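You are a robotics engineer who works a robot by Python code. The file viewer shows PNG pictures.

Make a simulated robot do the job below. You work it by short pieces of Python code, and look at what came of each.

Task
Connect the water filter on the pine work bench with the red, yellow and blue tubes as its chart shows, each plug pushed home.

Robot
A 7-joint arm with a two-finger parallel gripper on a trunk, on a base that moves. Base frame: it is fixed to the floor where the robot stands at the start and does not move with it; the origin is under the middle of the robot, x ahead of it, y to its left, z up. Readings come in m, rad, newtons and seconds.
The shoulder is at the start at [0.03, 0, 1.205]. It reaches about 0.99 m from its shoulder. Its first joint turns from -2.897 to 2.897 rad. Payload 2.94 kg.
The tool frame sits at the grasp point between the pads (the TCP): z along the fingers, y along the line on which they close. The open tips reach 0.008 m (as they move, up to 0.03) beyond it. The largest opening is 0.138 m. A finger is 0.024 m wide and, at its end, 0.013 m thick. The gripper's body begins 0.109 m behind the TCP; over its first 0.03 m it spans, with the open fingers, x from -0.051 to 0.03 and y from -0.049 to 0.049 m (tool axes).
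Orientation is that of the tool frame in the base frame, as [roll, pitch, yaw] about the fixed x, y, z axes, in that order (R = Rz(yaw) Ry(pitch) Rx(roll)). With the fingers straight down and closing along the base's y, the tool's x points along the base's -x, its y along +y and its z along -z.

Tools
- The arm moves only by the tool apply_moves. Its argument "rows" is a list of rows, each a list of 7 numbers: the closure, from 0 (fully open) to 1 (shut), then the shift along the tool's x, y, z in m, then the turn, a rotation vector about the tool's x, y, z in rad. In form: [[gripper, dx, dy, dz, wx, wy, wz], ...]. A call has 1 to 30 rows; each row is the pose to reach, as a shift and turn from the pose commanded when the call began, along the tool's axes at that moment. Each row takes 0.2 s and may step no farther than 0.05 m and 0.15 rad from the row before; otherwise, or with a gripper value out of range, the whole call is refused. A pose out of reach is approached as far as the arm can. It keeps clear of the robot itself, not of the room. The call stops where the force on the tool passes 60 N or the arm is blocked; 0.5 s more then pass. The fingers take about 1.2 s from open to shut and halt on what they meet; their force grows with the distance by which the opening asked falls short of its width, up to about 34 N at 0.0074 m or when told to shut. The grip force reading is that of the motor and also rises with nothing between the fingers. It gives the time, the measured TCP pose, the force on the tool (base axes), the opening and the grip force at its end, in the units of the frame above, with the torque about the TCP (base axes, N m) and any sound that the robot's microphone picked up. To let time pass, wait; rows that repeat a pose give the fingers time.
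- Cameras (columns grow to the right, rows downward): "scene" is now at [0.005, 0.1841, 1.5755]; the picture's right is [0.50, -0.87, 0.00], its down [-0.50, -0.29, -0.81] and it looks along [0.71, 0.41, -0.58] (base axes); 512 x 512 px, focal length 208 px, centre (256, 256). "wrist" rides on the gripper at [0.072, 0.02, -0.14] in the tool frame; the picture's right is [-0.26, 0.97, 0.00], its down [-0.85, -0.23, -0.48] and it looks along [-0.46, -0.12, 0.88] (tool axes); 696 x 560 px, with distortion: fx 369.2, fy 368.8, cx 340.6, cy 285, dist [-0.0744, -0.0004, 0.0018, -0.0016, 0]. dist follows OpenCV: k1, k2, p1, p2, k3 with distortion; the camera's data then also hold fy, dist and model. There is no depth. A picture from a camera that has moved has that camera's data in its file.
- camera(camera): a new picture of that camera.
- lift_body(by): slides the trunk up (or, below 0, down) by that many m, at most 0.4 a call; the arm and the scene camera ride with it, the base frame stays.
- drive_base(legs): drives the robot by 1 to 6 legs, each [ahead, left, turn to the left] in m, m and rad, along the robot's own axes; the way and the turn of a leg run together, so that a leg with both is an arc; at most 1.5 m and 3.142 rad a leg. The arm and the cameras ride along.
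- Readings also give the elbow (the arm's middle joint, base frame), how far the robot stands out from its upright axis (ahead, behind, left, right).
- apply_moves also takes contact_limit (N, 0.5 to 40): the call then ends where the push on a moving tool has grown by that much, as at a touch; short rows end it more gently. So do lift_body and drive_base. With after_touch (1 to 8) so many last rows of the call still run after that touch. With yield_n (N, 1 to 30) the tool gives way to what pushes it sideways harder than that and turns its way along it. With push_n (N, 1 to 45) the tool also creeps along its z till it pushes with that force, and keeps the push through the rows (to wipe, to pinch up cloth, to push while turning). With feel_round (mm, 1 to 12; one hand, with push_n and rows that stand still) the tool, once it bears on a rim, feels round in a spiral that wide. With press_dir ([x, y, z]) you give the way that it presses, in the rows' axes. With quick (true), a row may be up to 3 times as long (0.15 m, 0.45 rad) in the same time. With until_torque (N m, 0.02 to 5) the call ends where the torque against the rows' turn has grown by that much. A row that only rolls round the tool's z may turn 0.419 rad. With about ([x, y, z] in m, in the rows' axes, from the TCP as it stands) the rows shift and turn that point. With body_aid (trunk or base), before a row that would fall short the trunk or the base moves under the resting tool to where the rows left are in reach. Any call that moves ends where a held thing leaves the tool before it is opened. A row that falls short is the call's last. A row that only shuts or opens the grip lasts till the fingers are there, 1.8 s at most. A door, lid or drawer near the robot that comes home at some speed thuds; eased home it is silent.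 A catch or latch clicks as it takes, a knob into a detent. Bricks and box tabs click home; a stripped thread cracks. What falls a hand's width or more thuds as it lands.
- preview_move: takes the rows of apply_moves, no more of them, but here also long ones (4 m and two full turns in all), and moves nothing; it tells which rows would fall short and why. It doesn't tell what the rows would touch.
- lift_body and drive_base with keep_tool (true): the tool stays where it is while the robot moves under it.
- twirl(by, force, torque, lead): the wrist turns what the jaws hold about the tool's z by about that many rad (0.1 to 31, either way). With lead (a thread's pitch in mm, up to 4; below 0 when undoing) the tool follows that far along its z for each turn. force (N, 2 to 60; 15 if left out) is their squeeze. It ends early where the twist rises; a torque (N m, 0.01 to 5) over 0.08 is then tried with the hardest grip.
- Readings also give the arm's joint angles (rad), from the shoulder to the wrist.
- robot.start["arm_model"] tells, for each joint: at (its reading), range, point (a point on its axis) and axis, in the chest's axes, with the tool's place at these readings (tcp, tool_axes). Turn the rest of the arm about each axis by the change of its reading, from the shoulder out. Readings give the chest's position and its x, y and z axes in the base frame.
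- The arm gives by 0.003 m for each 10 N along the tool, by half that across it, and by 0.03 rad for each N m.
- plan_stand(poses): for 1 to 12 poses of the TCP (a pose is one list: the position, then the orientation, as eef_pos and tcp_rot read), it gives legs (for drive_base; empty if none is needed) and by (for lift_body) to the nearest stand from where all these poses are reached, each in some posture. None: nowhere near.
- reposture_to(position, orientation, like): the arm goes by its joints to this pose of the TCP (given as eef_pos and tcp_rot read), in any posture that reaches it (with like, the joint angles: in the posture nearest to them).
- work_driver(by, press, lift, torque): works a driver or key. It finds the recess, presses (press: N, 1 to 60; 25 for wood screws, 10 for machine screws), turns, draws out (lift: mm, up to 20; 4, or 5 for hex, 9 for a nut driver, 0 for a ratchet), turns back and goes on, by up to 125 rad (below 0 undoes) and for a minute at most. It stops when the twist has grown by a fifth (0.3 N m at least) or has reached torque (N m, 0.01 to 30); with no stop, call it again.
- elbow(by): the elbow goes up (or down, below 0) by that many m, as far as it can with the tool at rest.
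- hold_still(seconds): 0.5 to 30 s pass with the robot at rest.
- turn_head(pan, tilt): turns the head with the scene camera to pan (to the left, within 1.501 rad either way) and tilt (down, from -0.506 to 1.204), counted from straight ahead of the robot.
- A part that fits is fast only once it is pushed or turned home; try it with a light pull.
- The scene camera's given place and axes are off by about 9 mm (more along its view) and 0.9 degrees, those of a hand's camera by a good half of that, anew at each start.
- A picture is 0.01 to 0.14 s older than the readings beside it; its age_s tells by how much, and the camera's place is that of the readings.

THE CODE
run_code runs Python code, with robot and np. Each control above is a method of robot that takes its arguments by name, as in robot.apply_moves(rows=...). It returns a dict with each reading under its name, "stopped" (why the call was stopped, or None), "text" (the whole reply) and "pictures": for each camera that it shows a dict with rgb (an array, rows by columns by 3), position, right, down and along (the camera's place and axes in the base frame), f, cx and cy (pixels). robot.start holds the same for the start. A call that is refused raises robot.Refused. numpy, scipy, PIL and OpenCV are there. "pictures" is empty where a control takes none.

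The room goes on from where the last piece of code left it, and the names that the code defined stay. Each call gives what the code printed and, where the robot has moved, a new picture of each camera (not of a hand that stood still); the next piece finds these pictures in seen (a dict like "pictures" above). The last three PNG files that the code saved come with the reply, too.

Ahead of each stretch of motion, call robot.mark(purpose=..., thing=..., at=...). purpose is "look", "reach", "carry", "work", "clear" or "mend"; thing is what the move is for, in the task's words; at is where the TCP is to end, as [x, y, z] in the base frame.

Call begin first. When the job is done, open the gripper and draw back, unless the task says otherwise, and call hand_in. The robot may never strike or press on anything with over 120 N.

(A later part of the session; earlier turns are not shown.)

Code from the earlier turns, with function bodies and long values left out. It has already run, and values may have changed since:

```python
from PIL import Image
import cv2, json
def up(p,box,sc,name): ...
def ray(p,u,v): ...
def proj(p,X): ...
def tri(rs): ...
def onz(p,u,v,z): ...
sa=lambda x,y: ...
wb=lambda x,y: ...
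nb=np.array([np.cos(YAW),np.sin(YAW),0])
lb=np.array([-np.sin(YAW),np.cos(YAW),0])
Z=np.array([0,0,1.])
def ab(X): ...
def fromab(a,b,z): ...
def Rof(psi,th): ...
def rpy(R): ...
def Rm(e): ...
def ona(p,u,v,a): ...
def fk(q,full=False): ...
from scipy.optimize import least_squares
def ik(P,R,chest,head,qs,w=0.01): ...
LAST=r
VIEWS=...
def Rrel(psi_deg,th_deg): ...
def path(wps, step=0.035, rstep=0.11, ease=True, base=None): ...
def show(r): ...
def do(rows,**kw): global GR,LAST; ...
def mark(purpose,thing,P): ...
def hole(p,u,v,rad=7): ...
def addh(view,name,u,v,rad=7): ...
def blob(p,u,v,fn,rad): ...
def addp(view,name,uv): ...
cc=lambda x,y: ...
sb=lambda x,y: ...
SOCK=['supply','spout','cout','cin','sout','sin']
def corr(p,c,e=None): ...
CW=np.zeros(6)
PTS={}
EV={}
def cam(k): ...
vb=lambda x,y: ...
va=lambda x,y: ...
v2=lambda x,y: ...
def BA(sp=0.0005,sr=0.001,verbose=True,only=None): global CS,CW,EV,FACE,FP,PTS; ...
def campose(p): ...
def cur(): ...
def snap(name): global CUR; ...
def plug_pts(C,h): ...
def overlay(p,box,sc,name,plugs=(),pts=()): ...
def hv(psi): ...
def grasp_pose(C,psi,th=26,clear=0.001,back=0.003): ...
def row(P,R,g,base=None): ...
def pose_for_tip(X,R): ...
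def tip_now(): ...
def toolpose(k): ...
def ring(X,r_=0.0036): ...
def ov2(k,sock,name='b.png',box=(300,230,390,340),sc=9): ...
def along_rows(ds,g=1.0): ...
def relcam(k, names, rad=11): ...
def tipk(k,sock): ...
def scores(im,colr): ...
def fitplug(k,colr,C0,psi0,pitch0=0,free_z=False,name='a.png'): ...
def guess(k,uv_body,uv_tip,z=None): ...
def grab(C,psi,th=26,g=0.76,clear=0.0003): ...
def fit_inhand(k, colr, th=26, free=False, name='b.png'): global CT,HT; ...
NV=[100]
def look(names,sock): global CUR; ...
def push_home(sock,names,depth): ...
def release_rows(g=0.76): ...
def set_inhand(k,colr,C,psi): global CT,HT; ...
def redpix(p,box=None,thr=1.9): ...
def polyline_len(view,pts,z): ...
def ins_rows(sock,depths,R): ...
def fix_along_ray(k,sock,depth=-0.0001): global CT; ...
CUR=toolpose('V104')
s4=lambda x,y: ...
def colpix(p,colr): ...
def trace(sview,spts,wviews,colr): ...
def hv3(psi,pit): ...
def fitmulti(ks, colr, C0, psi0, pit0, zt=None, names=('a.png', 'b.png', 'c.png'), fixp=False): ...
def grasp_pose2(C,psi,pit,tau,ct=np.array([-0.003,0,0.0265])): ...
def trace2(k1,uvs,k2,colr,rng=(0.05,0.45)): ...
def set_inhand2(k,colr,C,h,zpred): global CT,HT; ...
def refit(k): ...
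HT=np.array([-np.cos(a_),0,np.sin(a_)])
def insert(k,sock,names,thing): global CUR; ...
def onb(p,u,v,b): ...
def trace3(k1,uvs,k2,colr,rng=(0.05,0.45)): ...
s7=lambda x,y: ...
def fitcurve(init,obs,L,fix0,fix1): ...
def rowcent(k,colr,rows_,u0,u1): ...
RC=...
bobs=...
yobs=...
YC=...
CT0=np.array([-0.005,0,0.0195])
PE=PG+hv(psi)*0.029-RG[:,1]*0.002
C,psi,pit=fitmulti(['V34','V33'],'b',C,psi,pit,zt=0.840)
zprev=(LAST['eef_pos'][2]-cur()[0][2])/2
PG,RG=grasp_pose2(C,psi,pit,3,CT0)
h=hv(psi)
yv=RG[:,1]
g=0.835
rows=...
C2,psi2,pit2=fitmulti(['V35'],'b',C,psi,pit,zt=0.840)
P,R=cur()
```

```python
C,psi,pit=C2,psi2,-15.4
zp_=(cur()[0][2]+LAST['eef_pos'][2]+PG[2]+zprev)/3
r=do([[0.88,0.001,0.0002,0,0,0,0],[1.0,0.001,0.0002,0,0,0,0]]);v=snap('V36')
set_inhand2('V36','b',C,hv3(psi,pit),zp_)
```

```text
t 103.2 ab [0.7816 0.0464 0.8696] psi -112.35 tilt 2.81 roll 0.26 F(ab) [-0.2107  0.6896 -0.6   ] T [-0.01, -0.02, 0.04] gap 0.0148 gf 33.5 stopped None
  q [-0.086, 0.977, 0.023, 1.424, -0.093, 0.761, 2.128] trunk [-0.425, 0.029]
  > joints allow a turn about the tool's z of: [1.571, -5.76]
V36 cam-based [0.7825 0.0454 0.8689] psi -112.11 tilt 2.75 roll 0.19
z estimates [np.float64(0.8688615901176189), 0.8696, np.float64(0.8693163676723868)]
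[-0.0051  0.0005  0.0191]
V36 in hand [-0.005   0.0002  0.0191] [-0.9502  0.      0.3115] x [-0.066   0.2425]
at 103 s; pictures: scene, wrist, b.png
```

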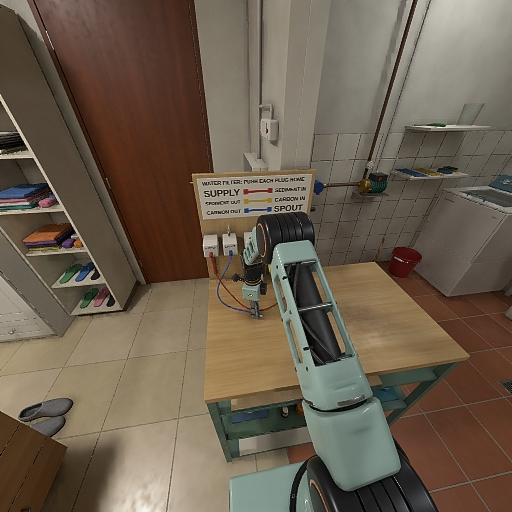

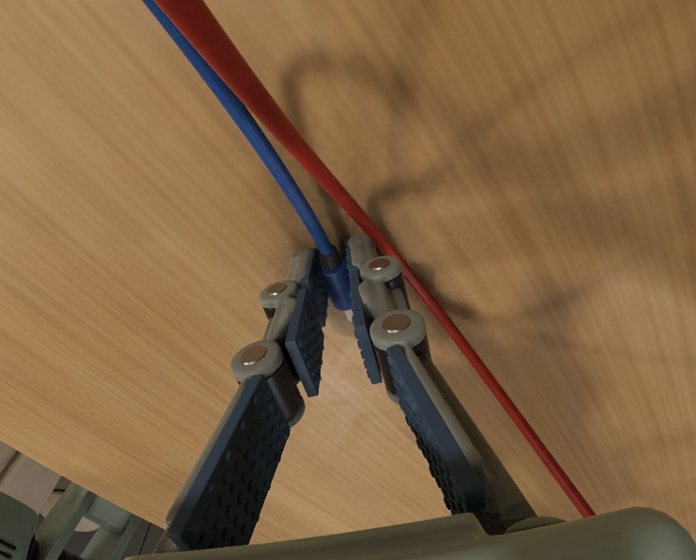

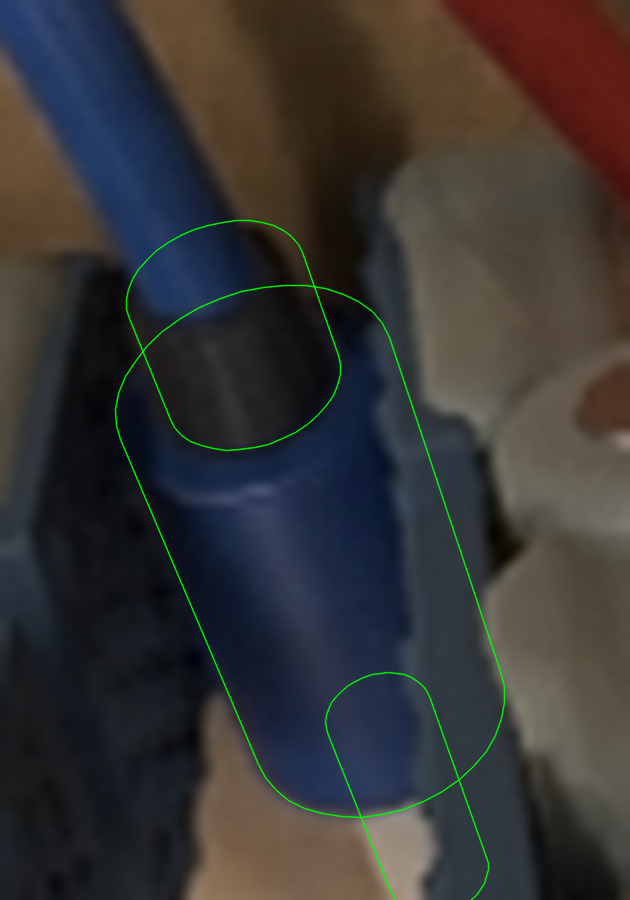

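```python
TH=np.degrees(np.arcsin(HT[2]));RI=Rrel(0,TH)
Pp=pose_for_tip(PTS['cout']-nb*0.012+lb*0.001,RI);print(ab(Pp),TH)
wps=[(fromab(0.775,0.05,0.93),Rrel(-108,5),1.0),(fromab(0.778,0.056,1.03),Rrel(-75,11),1.0),(fromab(0.818,0.046,1.082),Rrel(-28,TH-1),1.0),(fromab(0.866,0.039,1.088),Rrel(-4,TH),1.0),(Pp,RI,1.0)]
rows=path(wps,step=0.026,rstep=0.115)
print(len(rows),robot.preview_move(rows=rows)['text'])
mark('carry','blue tube plug to CARBON OUT',Pp)
r=do(rows);v=snap('V37')
tipk('V37','cout');ov2('V37','cout',box=(300,240,390,350))
S8=robot.camera(camera='scene')['pictures']['scene'];VIEWS['S8']=dict(S8)
up(S8,(195,235,295,335),9,'a.png')
```

```text
[0.9014 0.0374 1.086 ] 18.15259514435694
21 every row is in reach
t 108.0 ab [0.8992 0.0379 1.0869] psi -0.06 tilt 18.33 roll -0.03 F(ab) [-0.4981 -0.2682  0.7   ] T [0.01, -0.03, -0.02] gap 0.0148 gf 34.3 stopped None
  q [0.183, 0.777, 0.428, 1.222, -0.415, 0.899, 0.298] trunk [-0.425, 0.029]
  > joints allow a turn about the tool's z of: [3.316, -3.665]
V37 cam-based [0.8972 0.038  1.0866] psi 0.09 tilt 18.39 roll -0.07
V37 tip-socket [-16.1465   1.5849   0.7322]
at 108 s; pictures: scene, wrist, b.png, a.png
```

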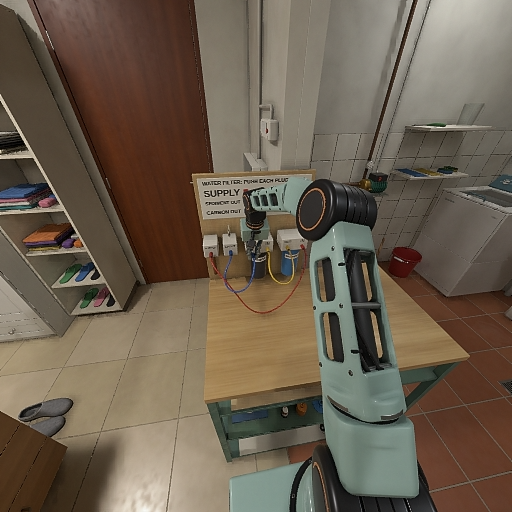

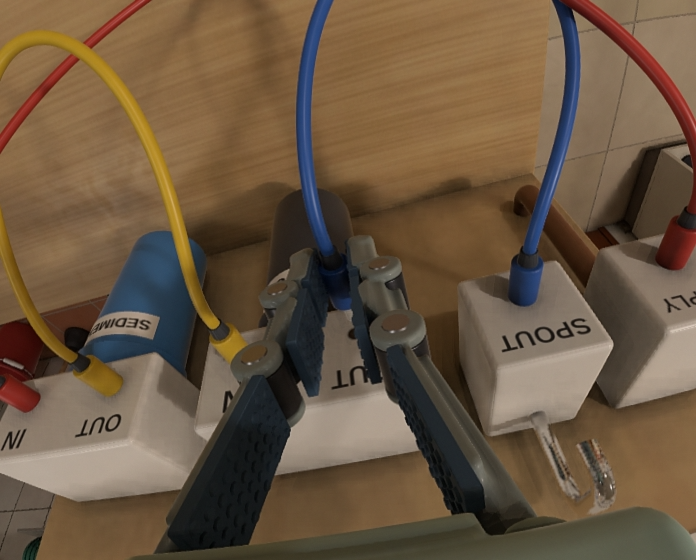

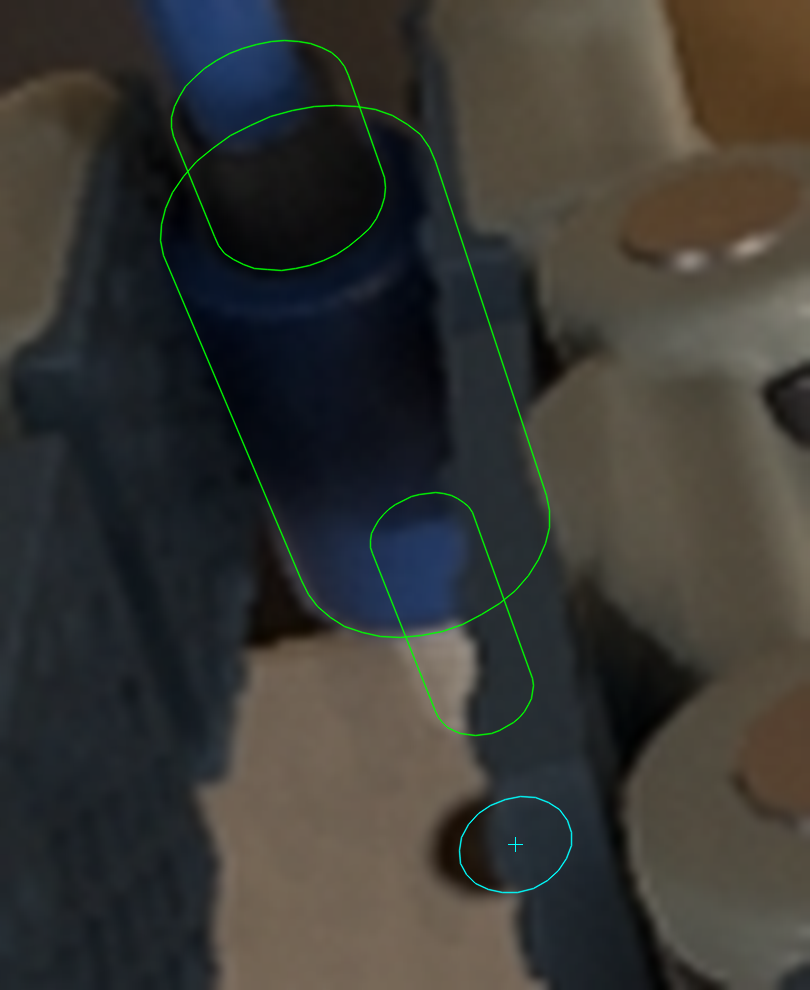

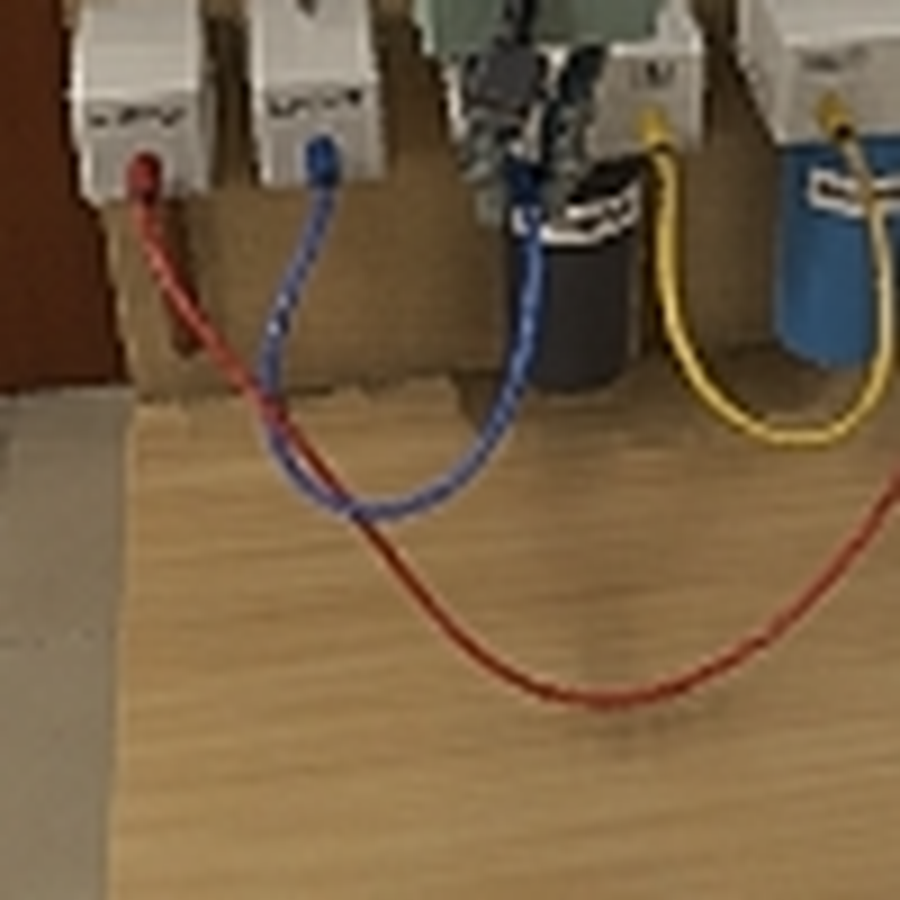

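```python
def facepatch(k,b0,z0,w,h_,res=0.00025):
    bb,zz=np.meshgrid(np.arange(b0-w,b0+w,res),np.arange(z0-h_,z0+h_,res))
    X=FACE[0]*nb+bb.reshape(-1,1)*lb+zz.reshape(-1,1)*Z
    uv=proj(cam(k),X).astype(np.float32).reshape(*bb.shape,2)
    g=cv2.remap(VIEWS[k]['rgb'].mean(2).astype(np.float32),uv[...,0],uv[...,1],cv2.INTER_CUBIC)
    return g/cv2.GaussianBlur(g,(0,0),12)
LAB={'Lspout':('V20',0.125,1.096,0.014,0.007),'Lsout':('V20',-0.122,1.096,0.012,0.007)}
def labelobs(k):
    out={}
    for n,(ref,b0,z0,w,h_) in LAB.items():
        T=facepatch(ref,b0,z0,w,h_);I=facepatch(k,b0,z0,w+0.005,h_+0.005)
        m=cv2.matchTemplate(I,T,cv2.TM_CCOEFF_NORMED);j,i=np.unravel_index(m.argmax(),m.shape)
        X0=fromab(FACE[0],b0,z0);X1=fromab(FACE[0],b0+(i-20)*0.00025,z0+(j-20)*0.00025)
        print(n,'ncc %.2f'%m.max(),(i-20)*0.25,(j-20)*0.25)
        if m.max()>0.6: out[n]=(X0,proj(cam(k),X1)[0])
    return out
def refit2(k,extra=()):
    ob=list(labelobs(k).values())+list(extra)
    def f(e):
        p=corr(VIEWS[k],CW,e)
        return np.r_[e[:3]/0.0009,e[3:]/0.0015,np.concatenate([(proj(p,X)[0]-uv)/0.35 for X,uv in ob])]
    r_=least_squares(f,np.zeros(6),x_scale=0.001);EV[k]=r_.x;print('res',r_.fun[6:]*0.35)
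Image.fromarray(np.clip(np.vstack([np.hstack([facepatch(k,v_[1],v_[2],0.025,0.012) for v_ in LAB.values()]) for k in('V20','V37')])*180,0,255).astype(np.uint8)[::-1,::-1]).resize((1200,576)).save('a.png')
refit2('V37',[(PTS['cout'],np.array([300+492/9-.5,240+846/9-.5]))])
tipk('V37','cout');ov2('V37','cout',box=(300,240,390,350))
```

```text
Lspout ncc 0.98 -0.5 -0.25
Lsout ncc 0.98 -2.75 0.0
res [-0.1252  0.1768  0.0762 -0.0063  0.1721 -0.1826]
V37 tip-socket [-14.7787   2.7145   0.0516]
at 108 s; pictures: a.png, b.png
```

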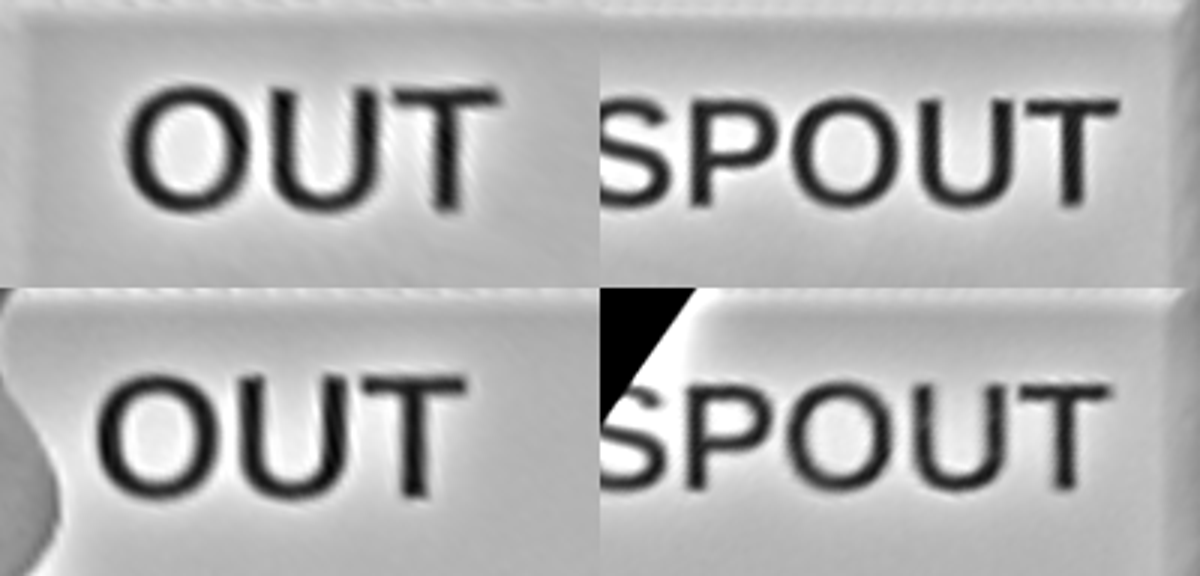

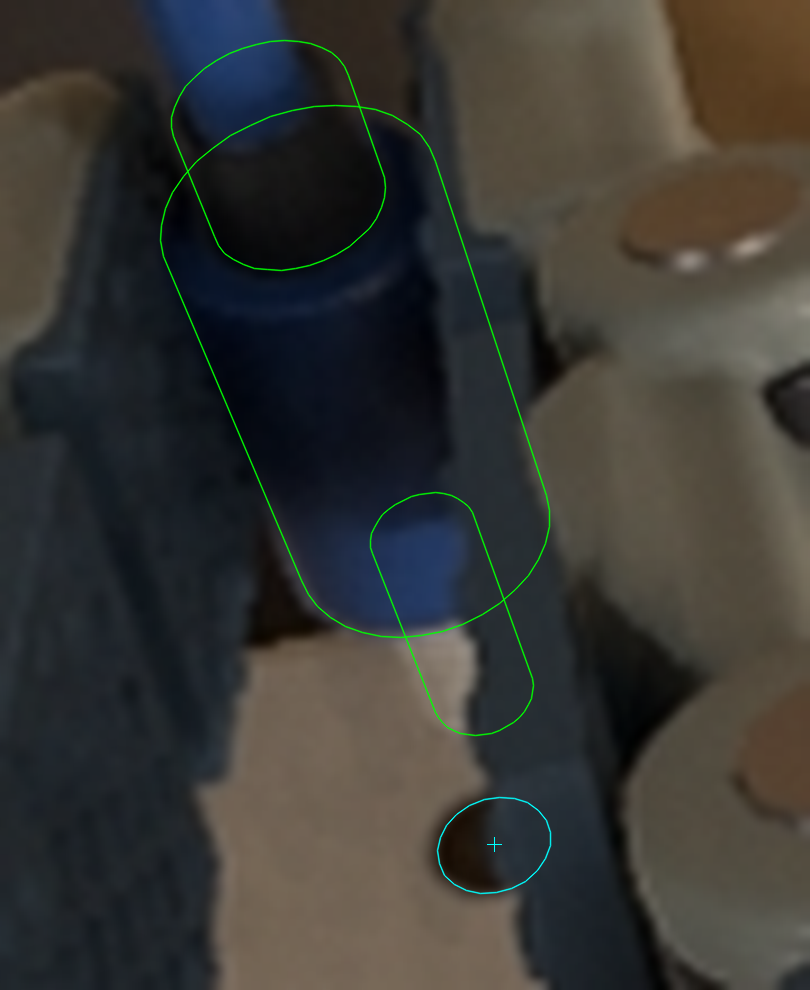

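```python
def look(names,sock):
    global CUR
    NV[0]+=1;k='V%d'%NV[0];snap(k)
    try: refit2(k);CUR=toolpose(k)
    except Exception as ex: print('no labels',ex)
    t,h=tip_now();e=ab(t-PTS[sock])*1000;print(k,'tip-socket',e);return k,e
ok=insert('V37','cout',[],'blue tube plug into CARBON OUT')
```

```text
t 109.8 ab [0.9202 0.0354 1.0876] psi -0.19 tilt 17.59 roll -0.09 F(ab) [-3.2375 -0.6992  0.2   ] T [-0.06, 0.09, -0.05] gap 0.0148 gf 33.4 stopped None
  q [0.157, 0.857, 0.422, 1.068, -0.414, 0.981, 0.269] trunk [-0.425, 0.029]
  > joints allow a turn about the tool's z of: [3.142, -3.491]
V114 cam-based [0.9216 0.0366 1.0867] psi -0.19 tilt 17.59 roll -0.07
Lspout ncc 0.97 -1.25 0.75
Lsout ncc 0.98 1.5 0.75
res [ 0.0835 -0.0525 -0.0914 -0.0039]
V114 tip-socket [6.5152 0.5422 0.6374]
t 111.4 ab [0.9277 0.0362 1.0887] psi -0.32 tilt 17.30 roll -0.14 F(ab) [-16.4555  -1.9537   0.9   ] T [-0.09, 0.17, 0.0] gap 0.0148 gf 33.5 stopped None
  q [0.14, 0.897, 0.417, 0.99, -0.414, 1.023, 0.257] trunk [-0.425, 0.029]
  > joints allow a turn about the tool's z of: [3.142, -3.491]
  > heard: snap
V115 cam-based [0.9289 0.0365 1.0874] psi -0.29 tilt 17.21 roll -0.24
Lspout ncc 0.97 -1.0 0.5
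Lsout ncc 0.97 -0.25 0.5
res [ 0.0383 -0.0281  0.0004 -0.0093]
V115 tip-socket [14.7852  0.5724  0.5233]
t 112.3 ab [0.9279 0.0346 1.0874] psi -0.33 tilt 18.62 roll -0.14 F(ab) [10.22   -1.0825 -1.8   ] T [0.06, -0.18, -0.01] gap 0.0148 gf 34.0 stopped None
  q [0.171, 0.866, 0.454, 1.061, -0.452, 0.97, 0.288] trunk [-0.425, 0.029]
  > mean force: [9.13, 2.07, -1.28]
  > joints allow a turn about the tool's z of: [3.142, -3.491]
V116 cam-based [0.9274 0.0362 1.087 ] psi -0.23 tilt 18.60 roll -0.12
Lspout ncc 0.98 -0.5 0.0
Lsout ncc 0.97 -1.5 0.25
res [ 0.0129  0.0517  0.0504 -0.0768]
V116 tip-socket [14.6174  0.3626  0.7576]
at 112 s; pictures: scene, wrist, b.png
```

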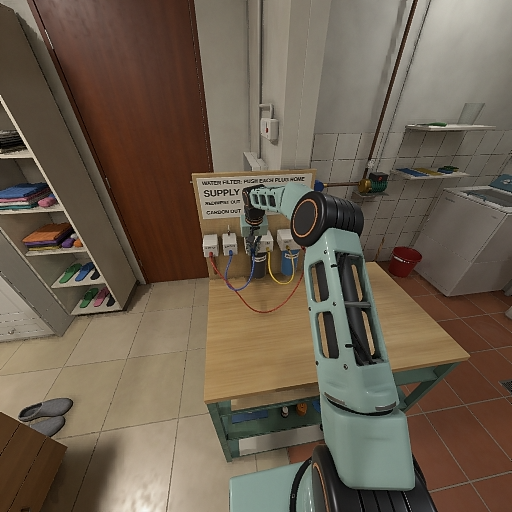

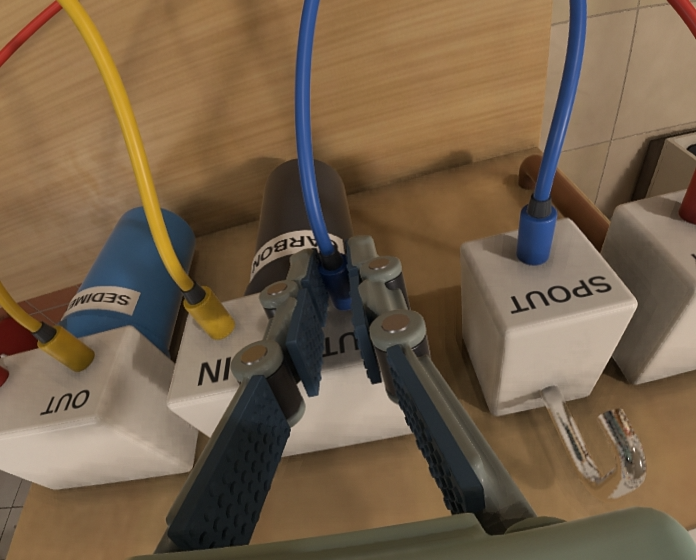

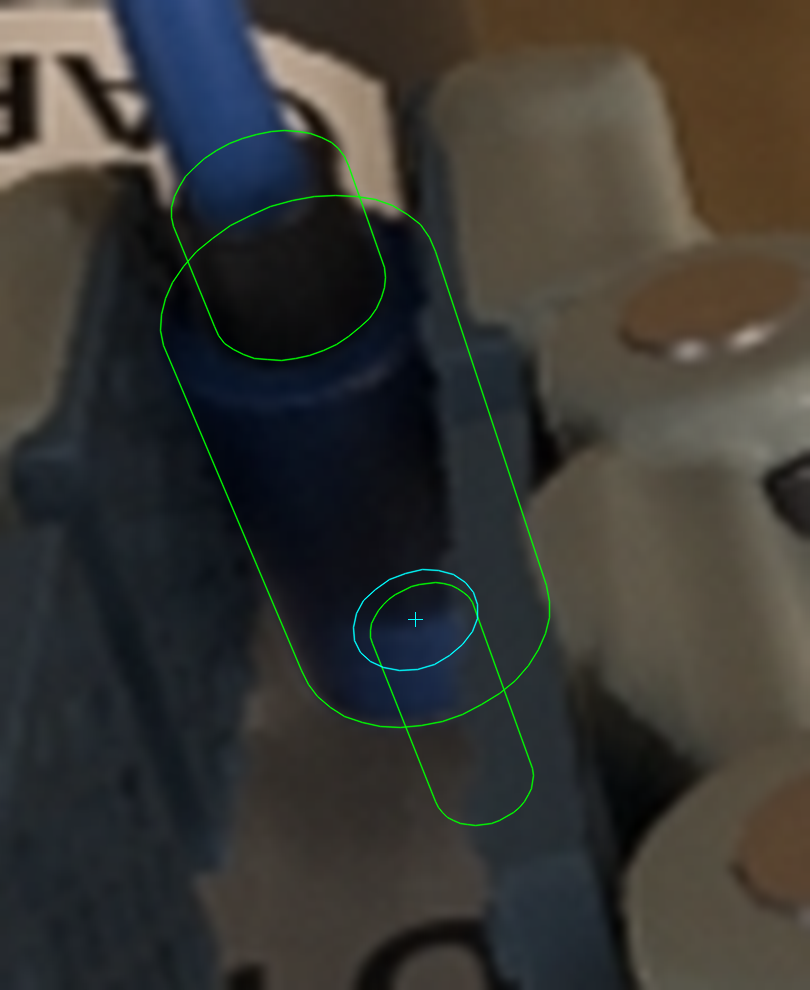

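```python
P,R=cur();Pf=fromab(0.77,0.02,1.19)
mark('clear','blue tube plug in CARBON OUT',Pf)
d=R.T@nb*0.005
rows=[[0.76,*map(float,d),0,0,0],[0.76,*map(float,d+[0,0,-0.012]),0,0,0],[0.76,*map(float,d+[0.003,0,-0.04]),0,0,0]]
P1=P+R@(d+[0.003,0,-0.04])
for f_,g in((0.16,0.72),(0.36,0.55),(0.56,0.35),(0.76,0.15),(0.92,0.0),(1.0,0.0)):
    rows.append(row(P1+(Pf-P1)*f_+Z*0.015*np.sin(np.pi*f_),Rrel(0,18.5+3*f_),g))
r=do(rows);v=snap('V38')
S9=robot.camera(camera='scene')['pictures']['scene']
up(S9,(190,165,330,325),6,'a.png')
im=Image.fromarray(v['rgb']).rotate(180).crop((0,100,696,460)).resize((1392,720),Image.LANCZOS);im.save('b.png')
overlay(cam('V38'),(40,180,680,420),2.2,'c.png',[(PTS[n]-nb*0.013,nb) for n in SOCK])
```

```text
t 114.7 ab [0.7656 0.0181 1.192 ] psi -0.05 tilt 20.91 roll -0.30 F(ab) [-1.1781  1.2931  0.4   ] T [-0.02, 0.0, 0.0] gap 0.1376 gf 0.0 stopped None
  q [0.407, 0.281, 0.539, 1.705, -0.239, 0.84, 0.218] trunk [-0.425, 0.029]
  > joints allow a turn about the tool's z of: [2.967, -3.84]
V38 cam-based [0.765  0.0206 1.1909] psi 0.08 tilt 20.77 roll -0.16
at 115 s; pictures: scene, wrist, a.png, b.png, c.png
```

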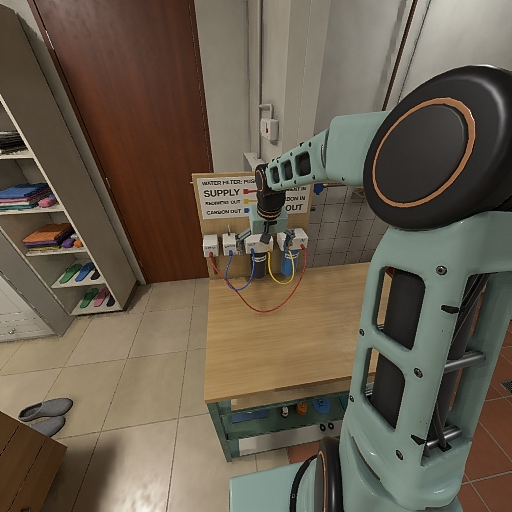

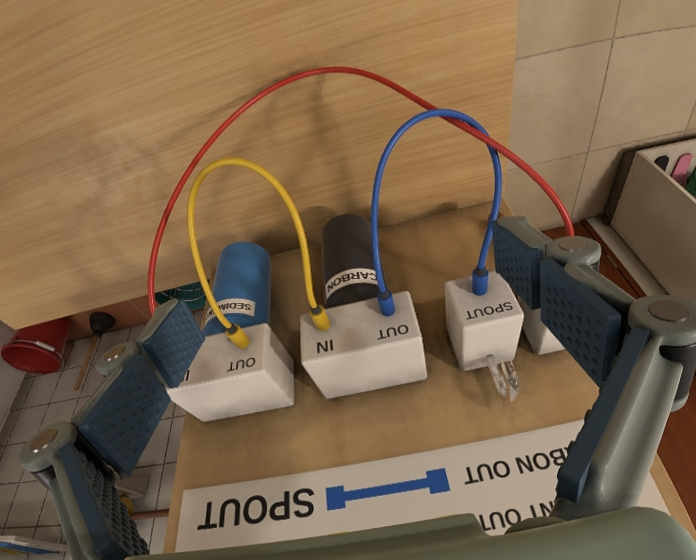

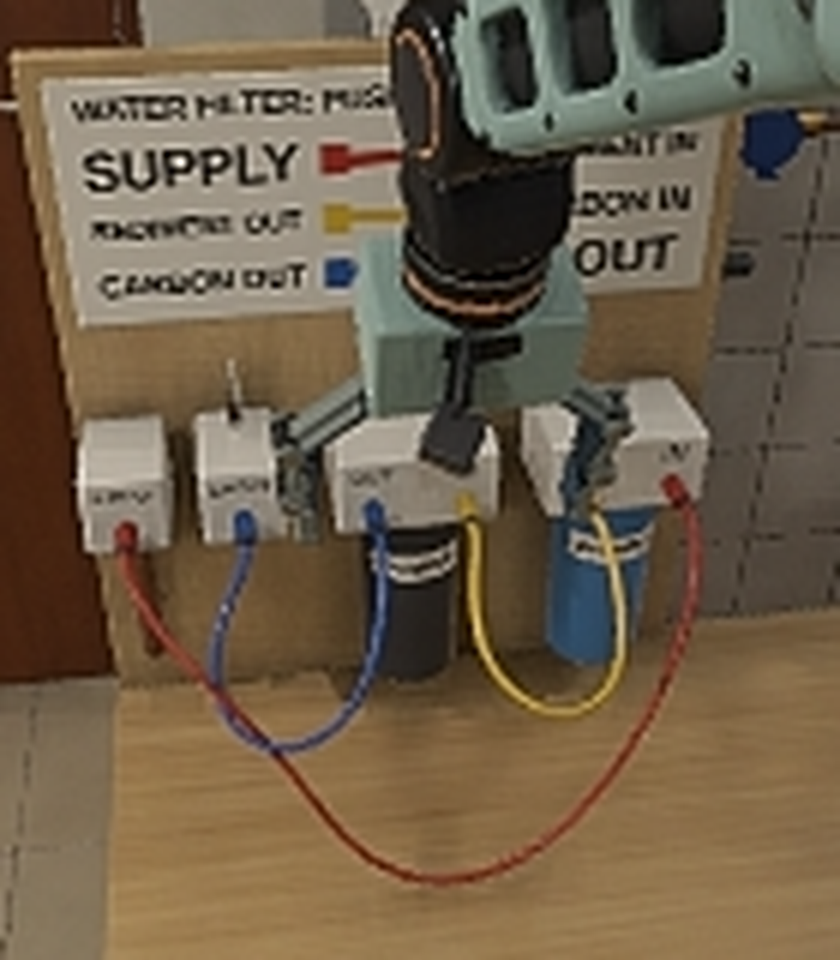

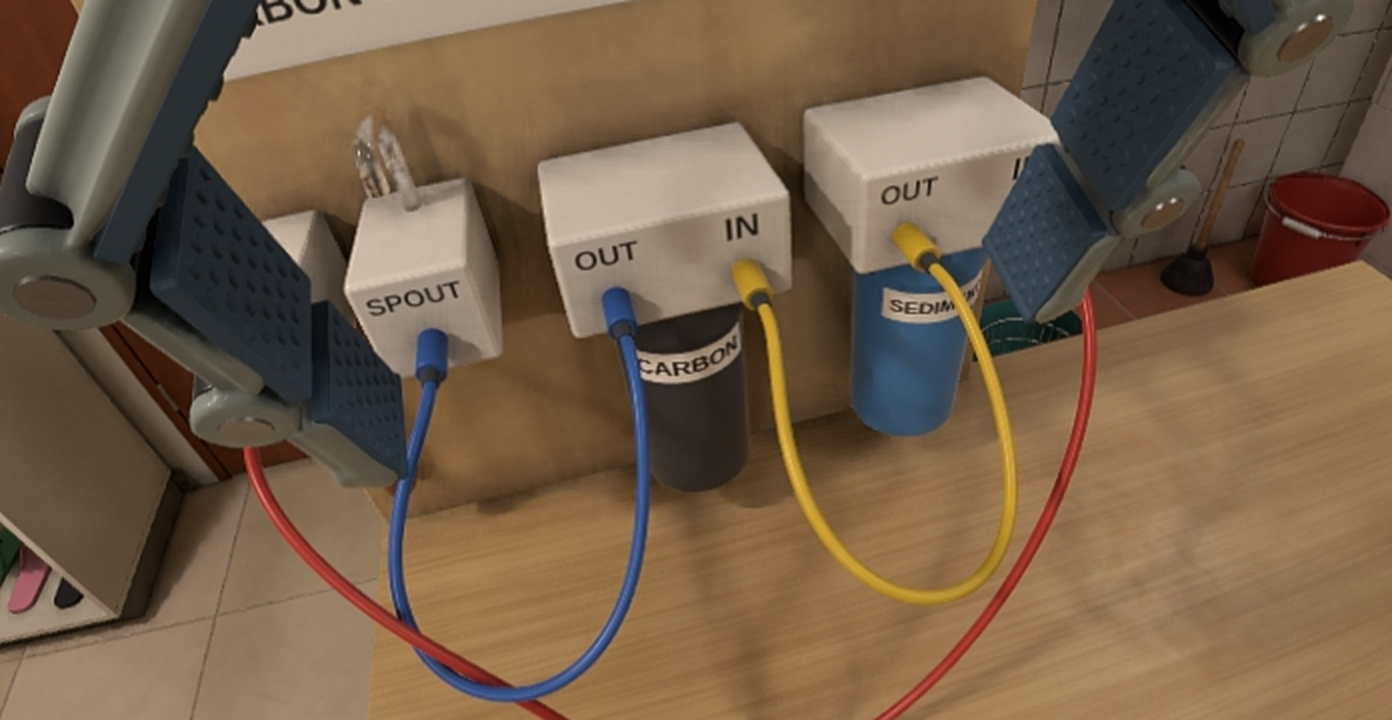

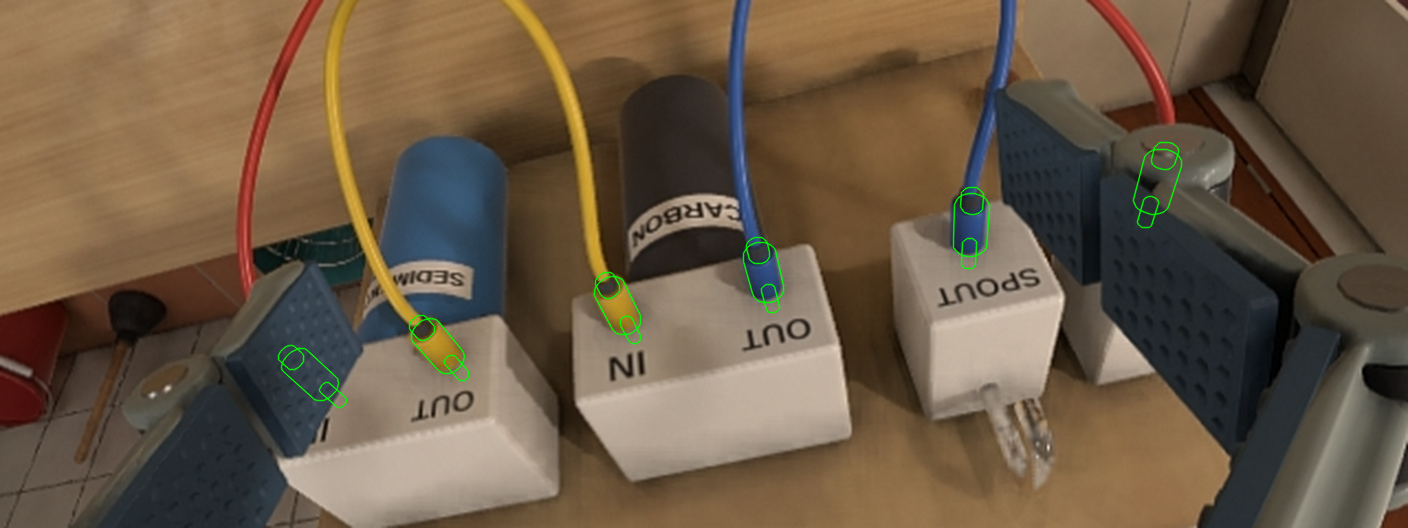

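Request:
hand_in()

```text
Handed in.
```

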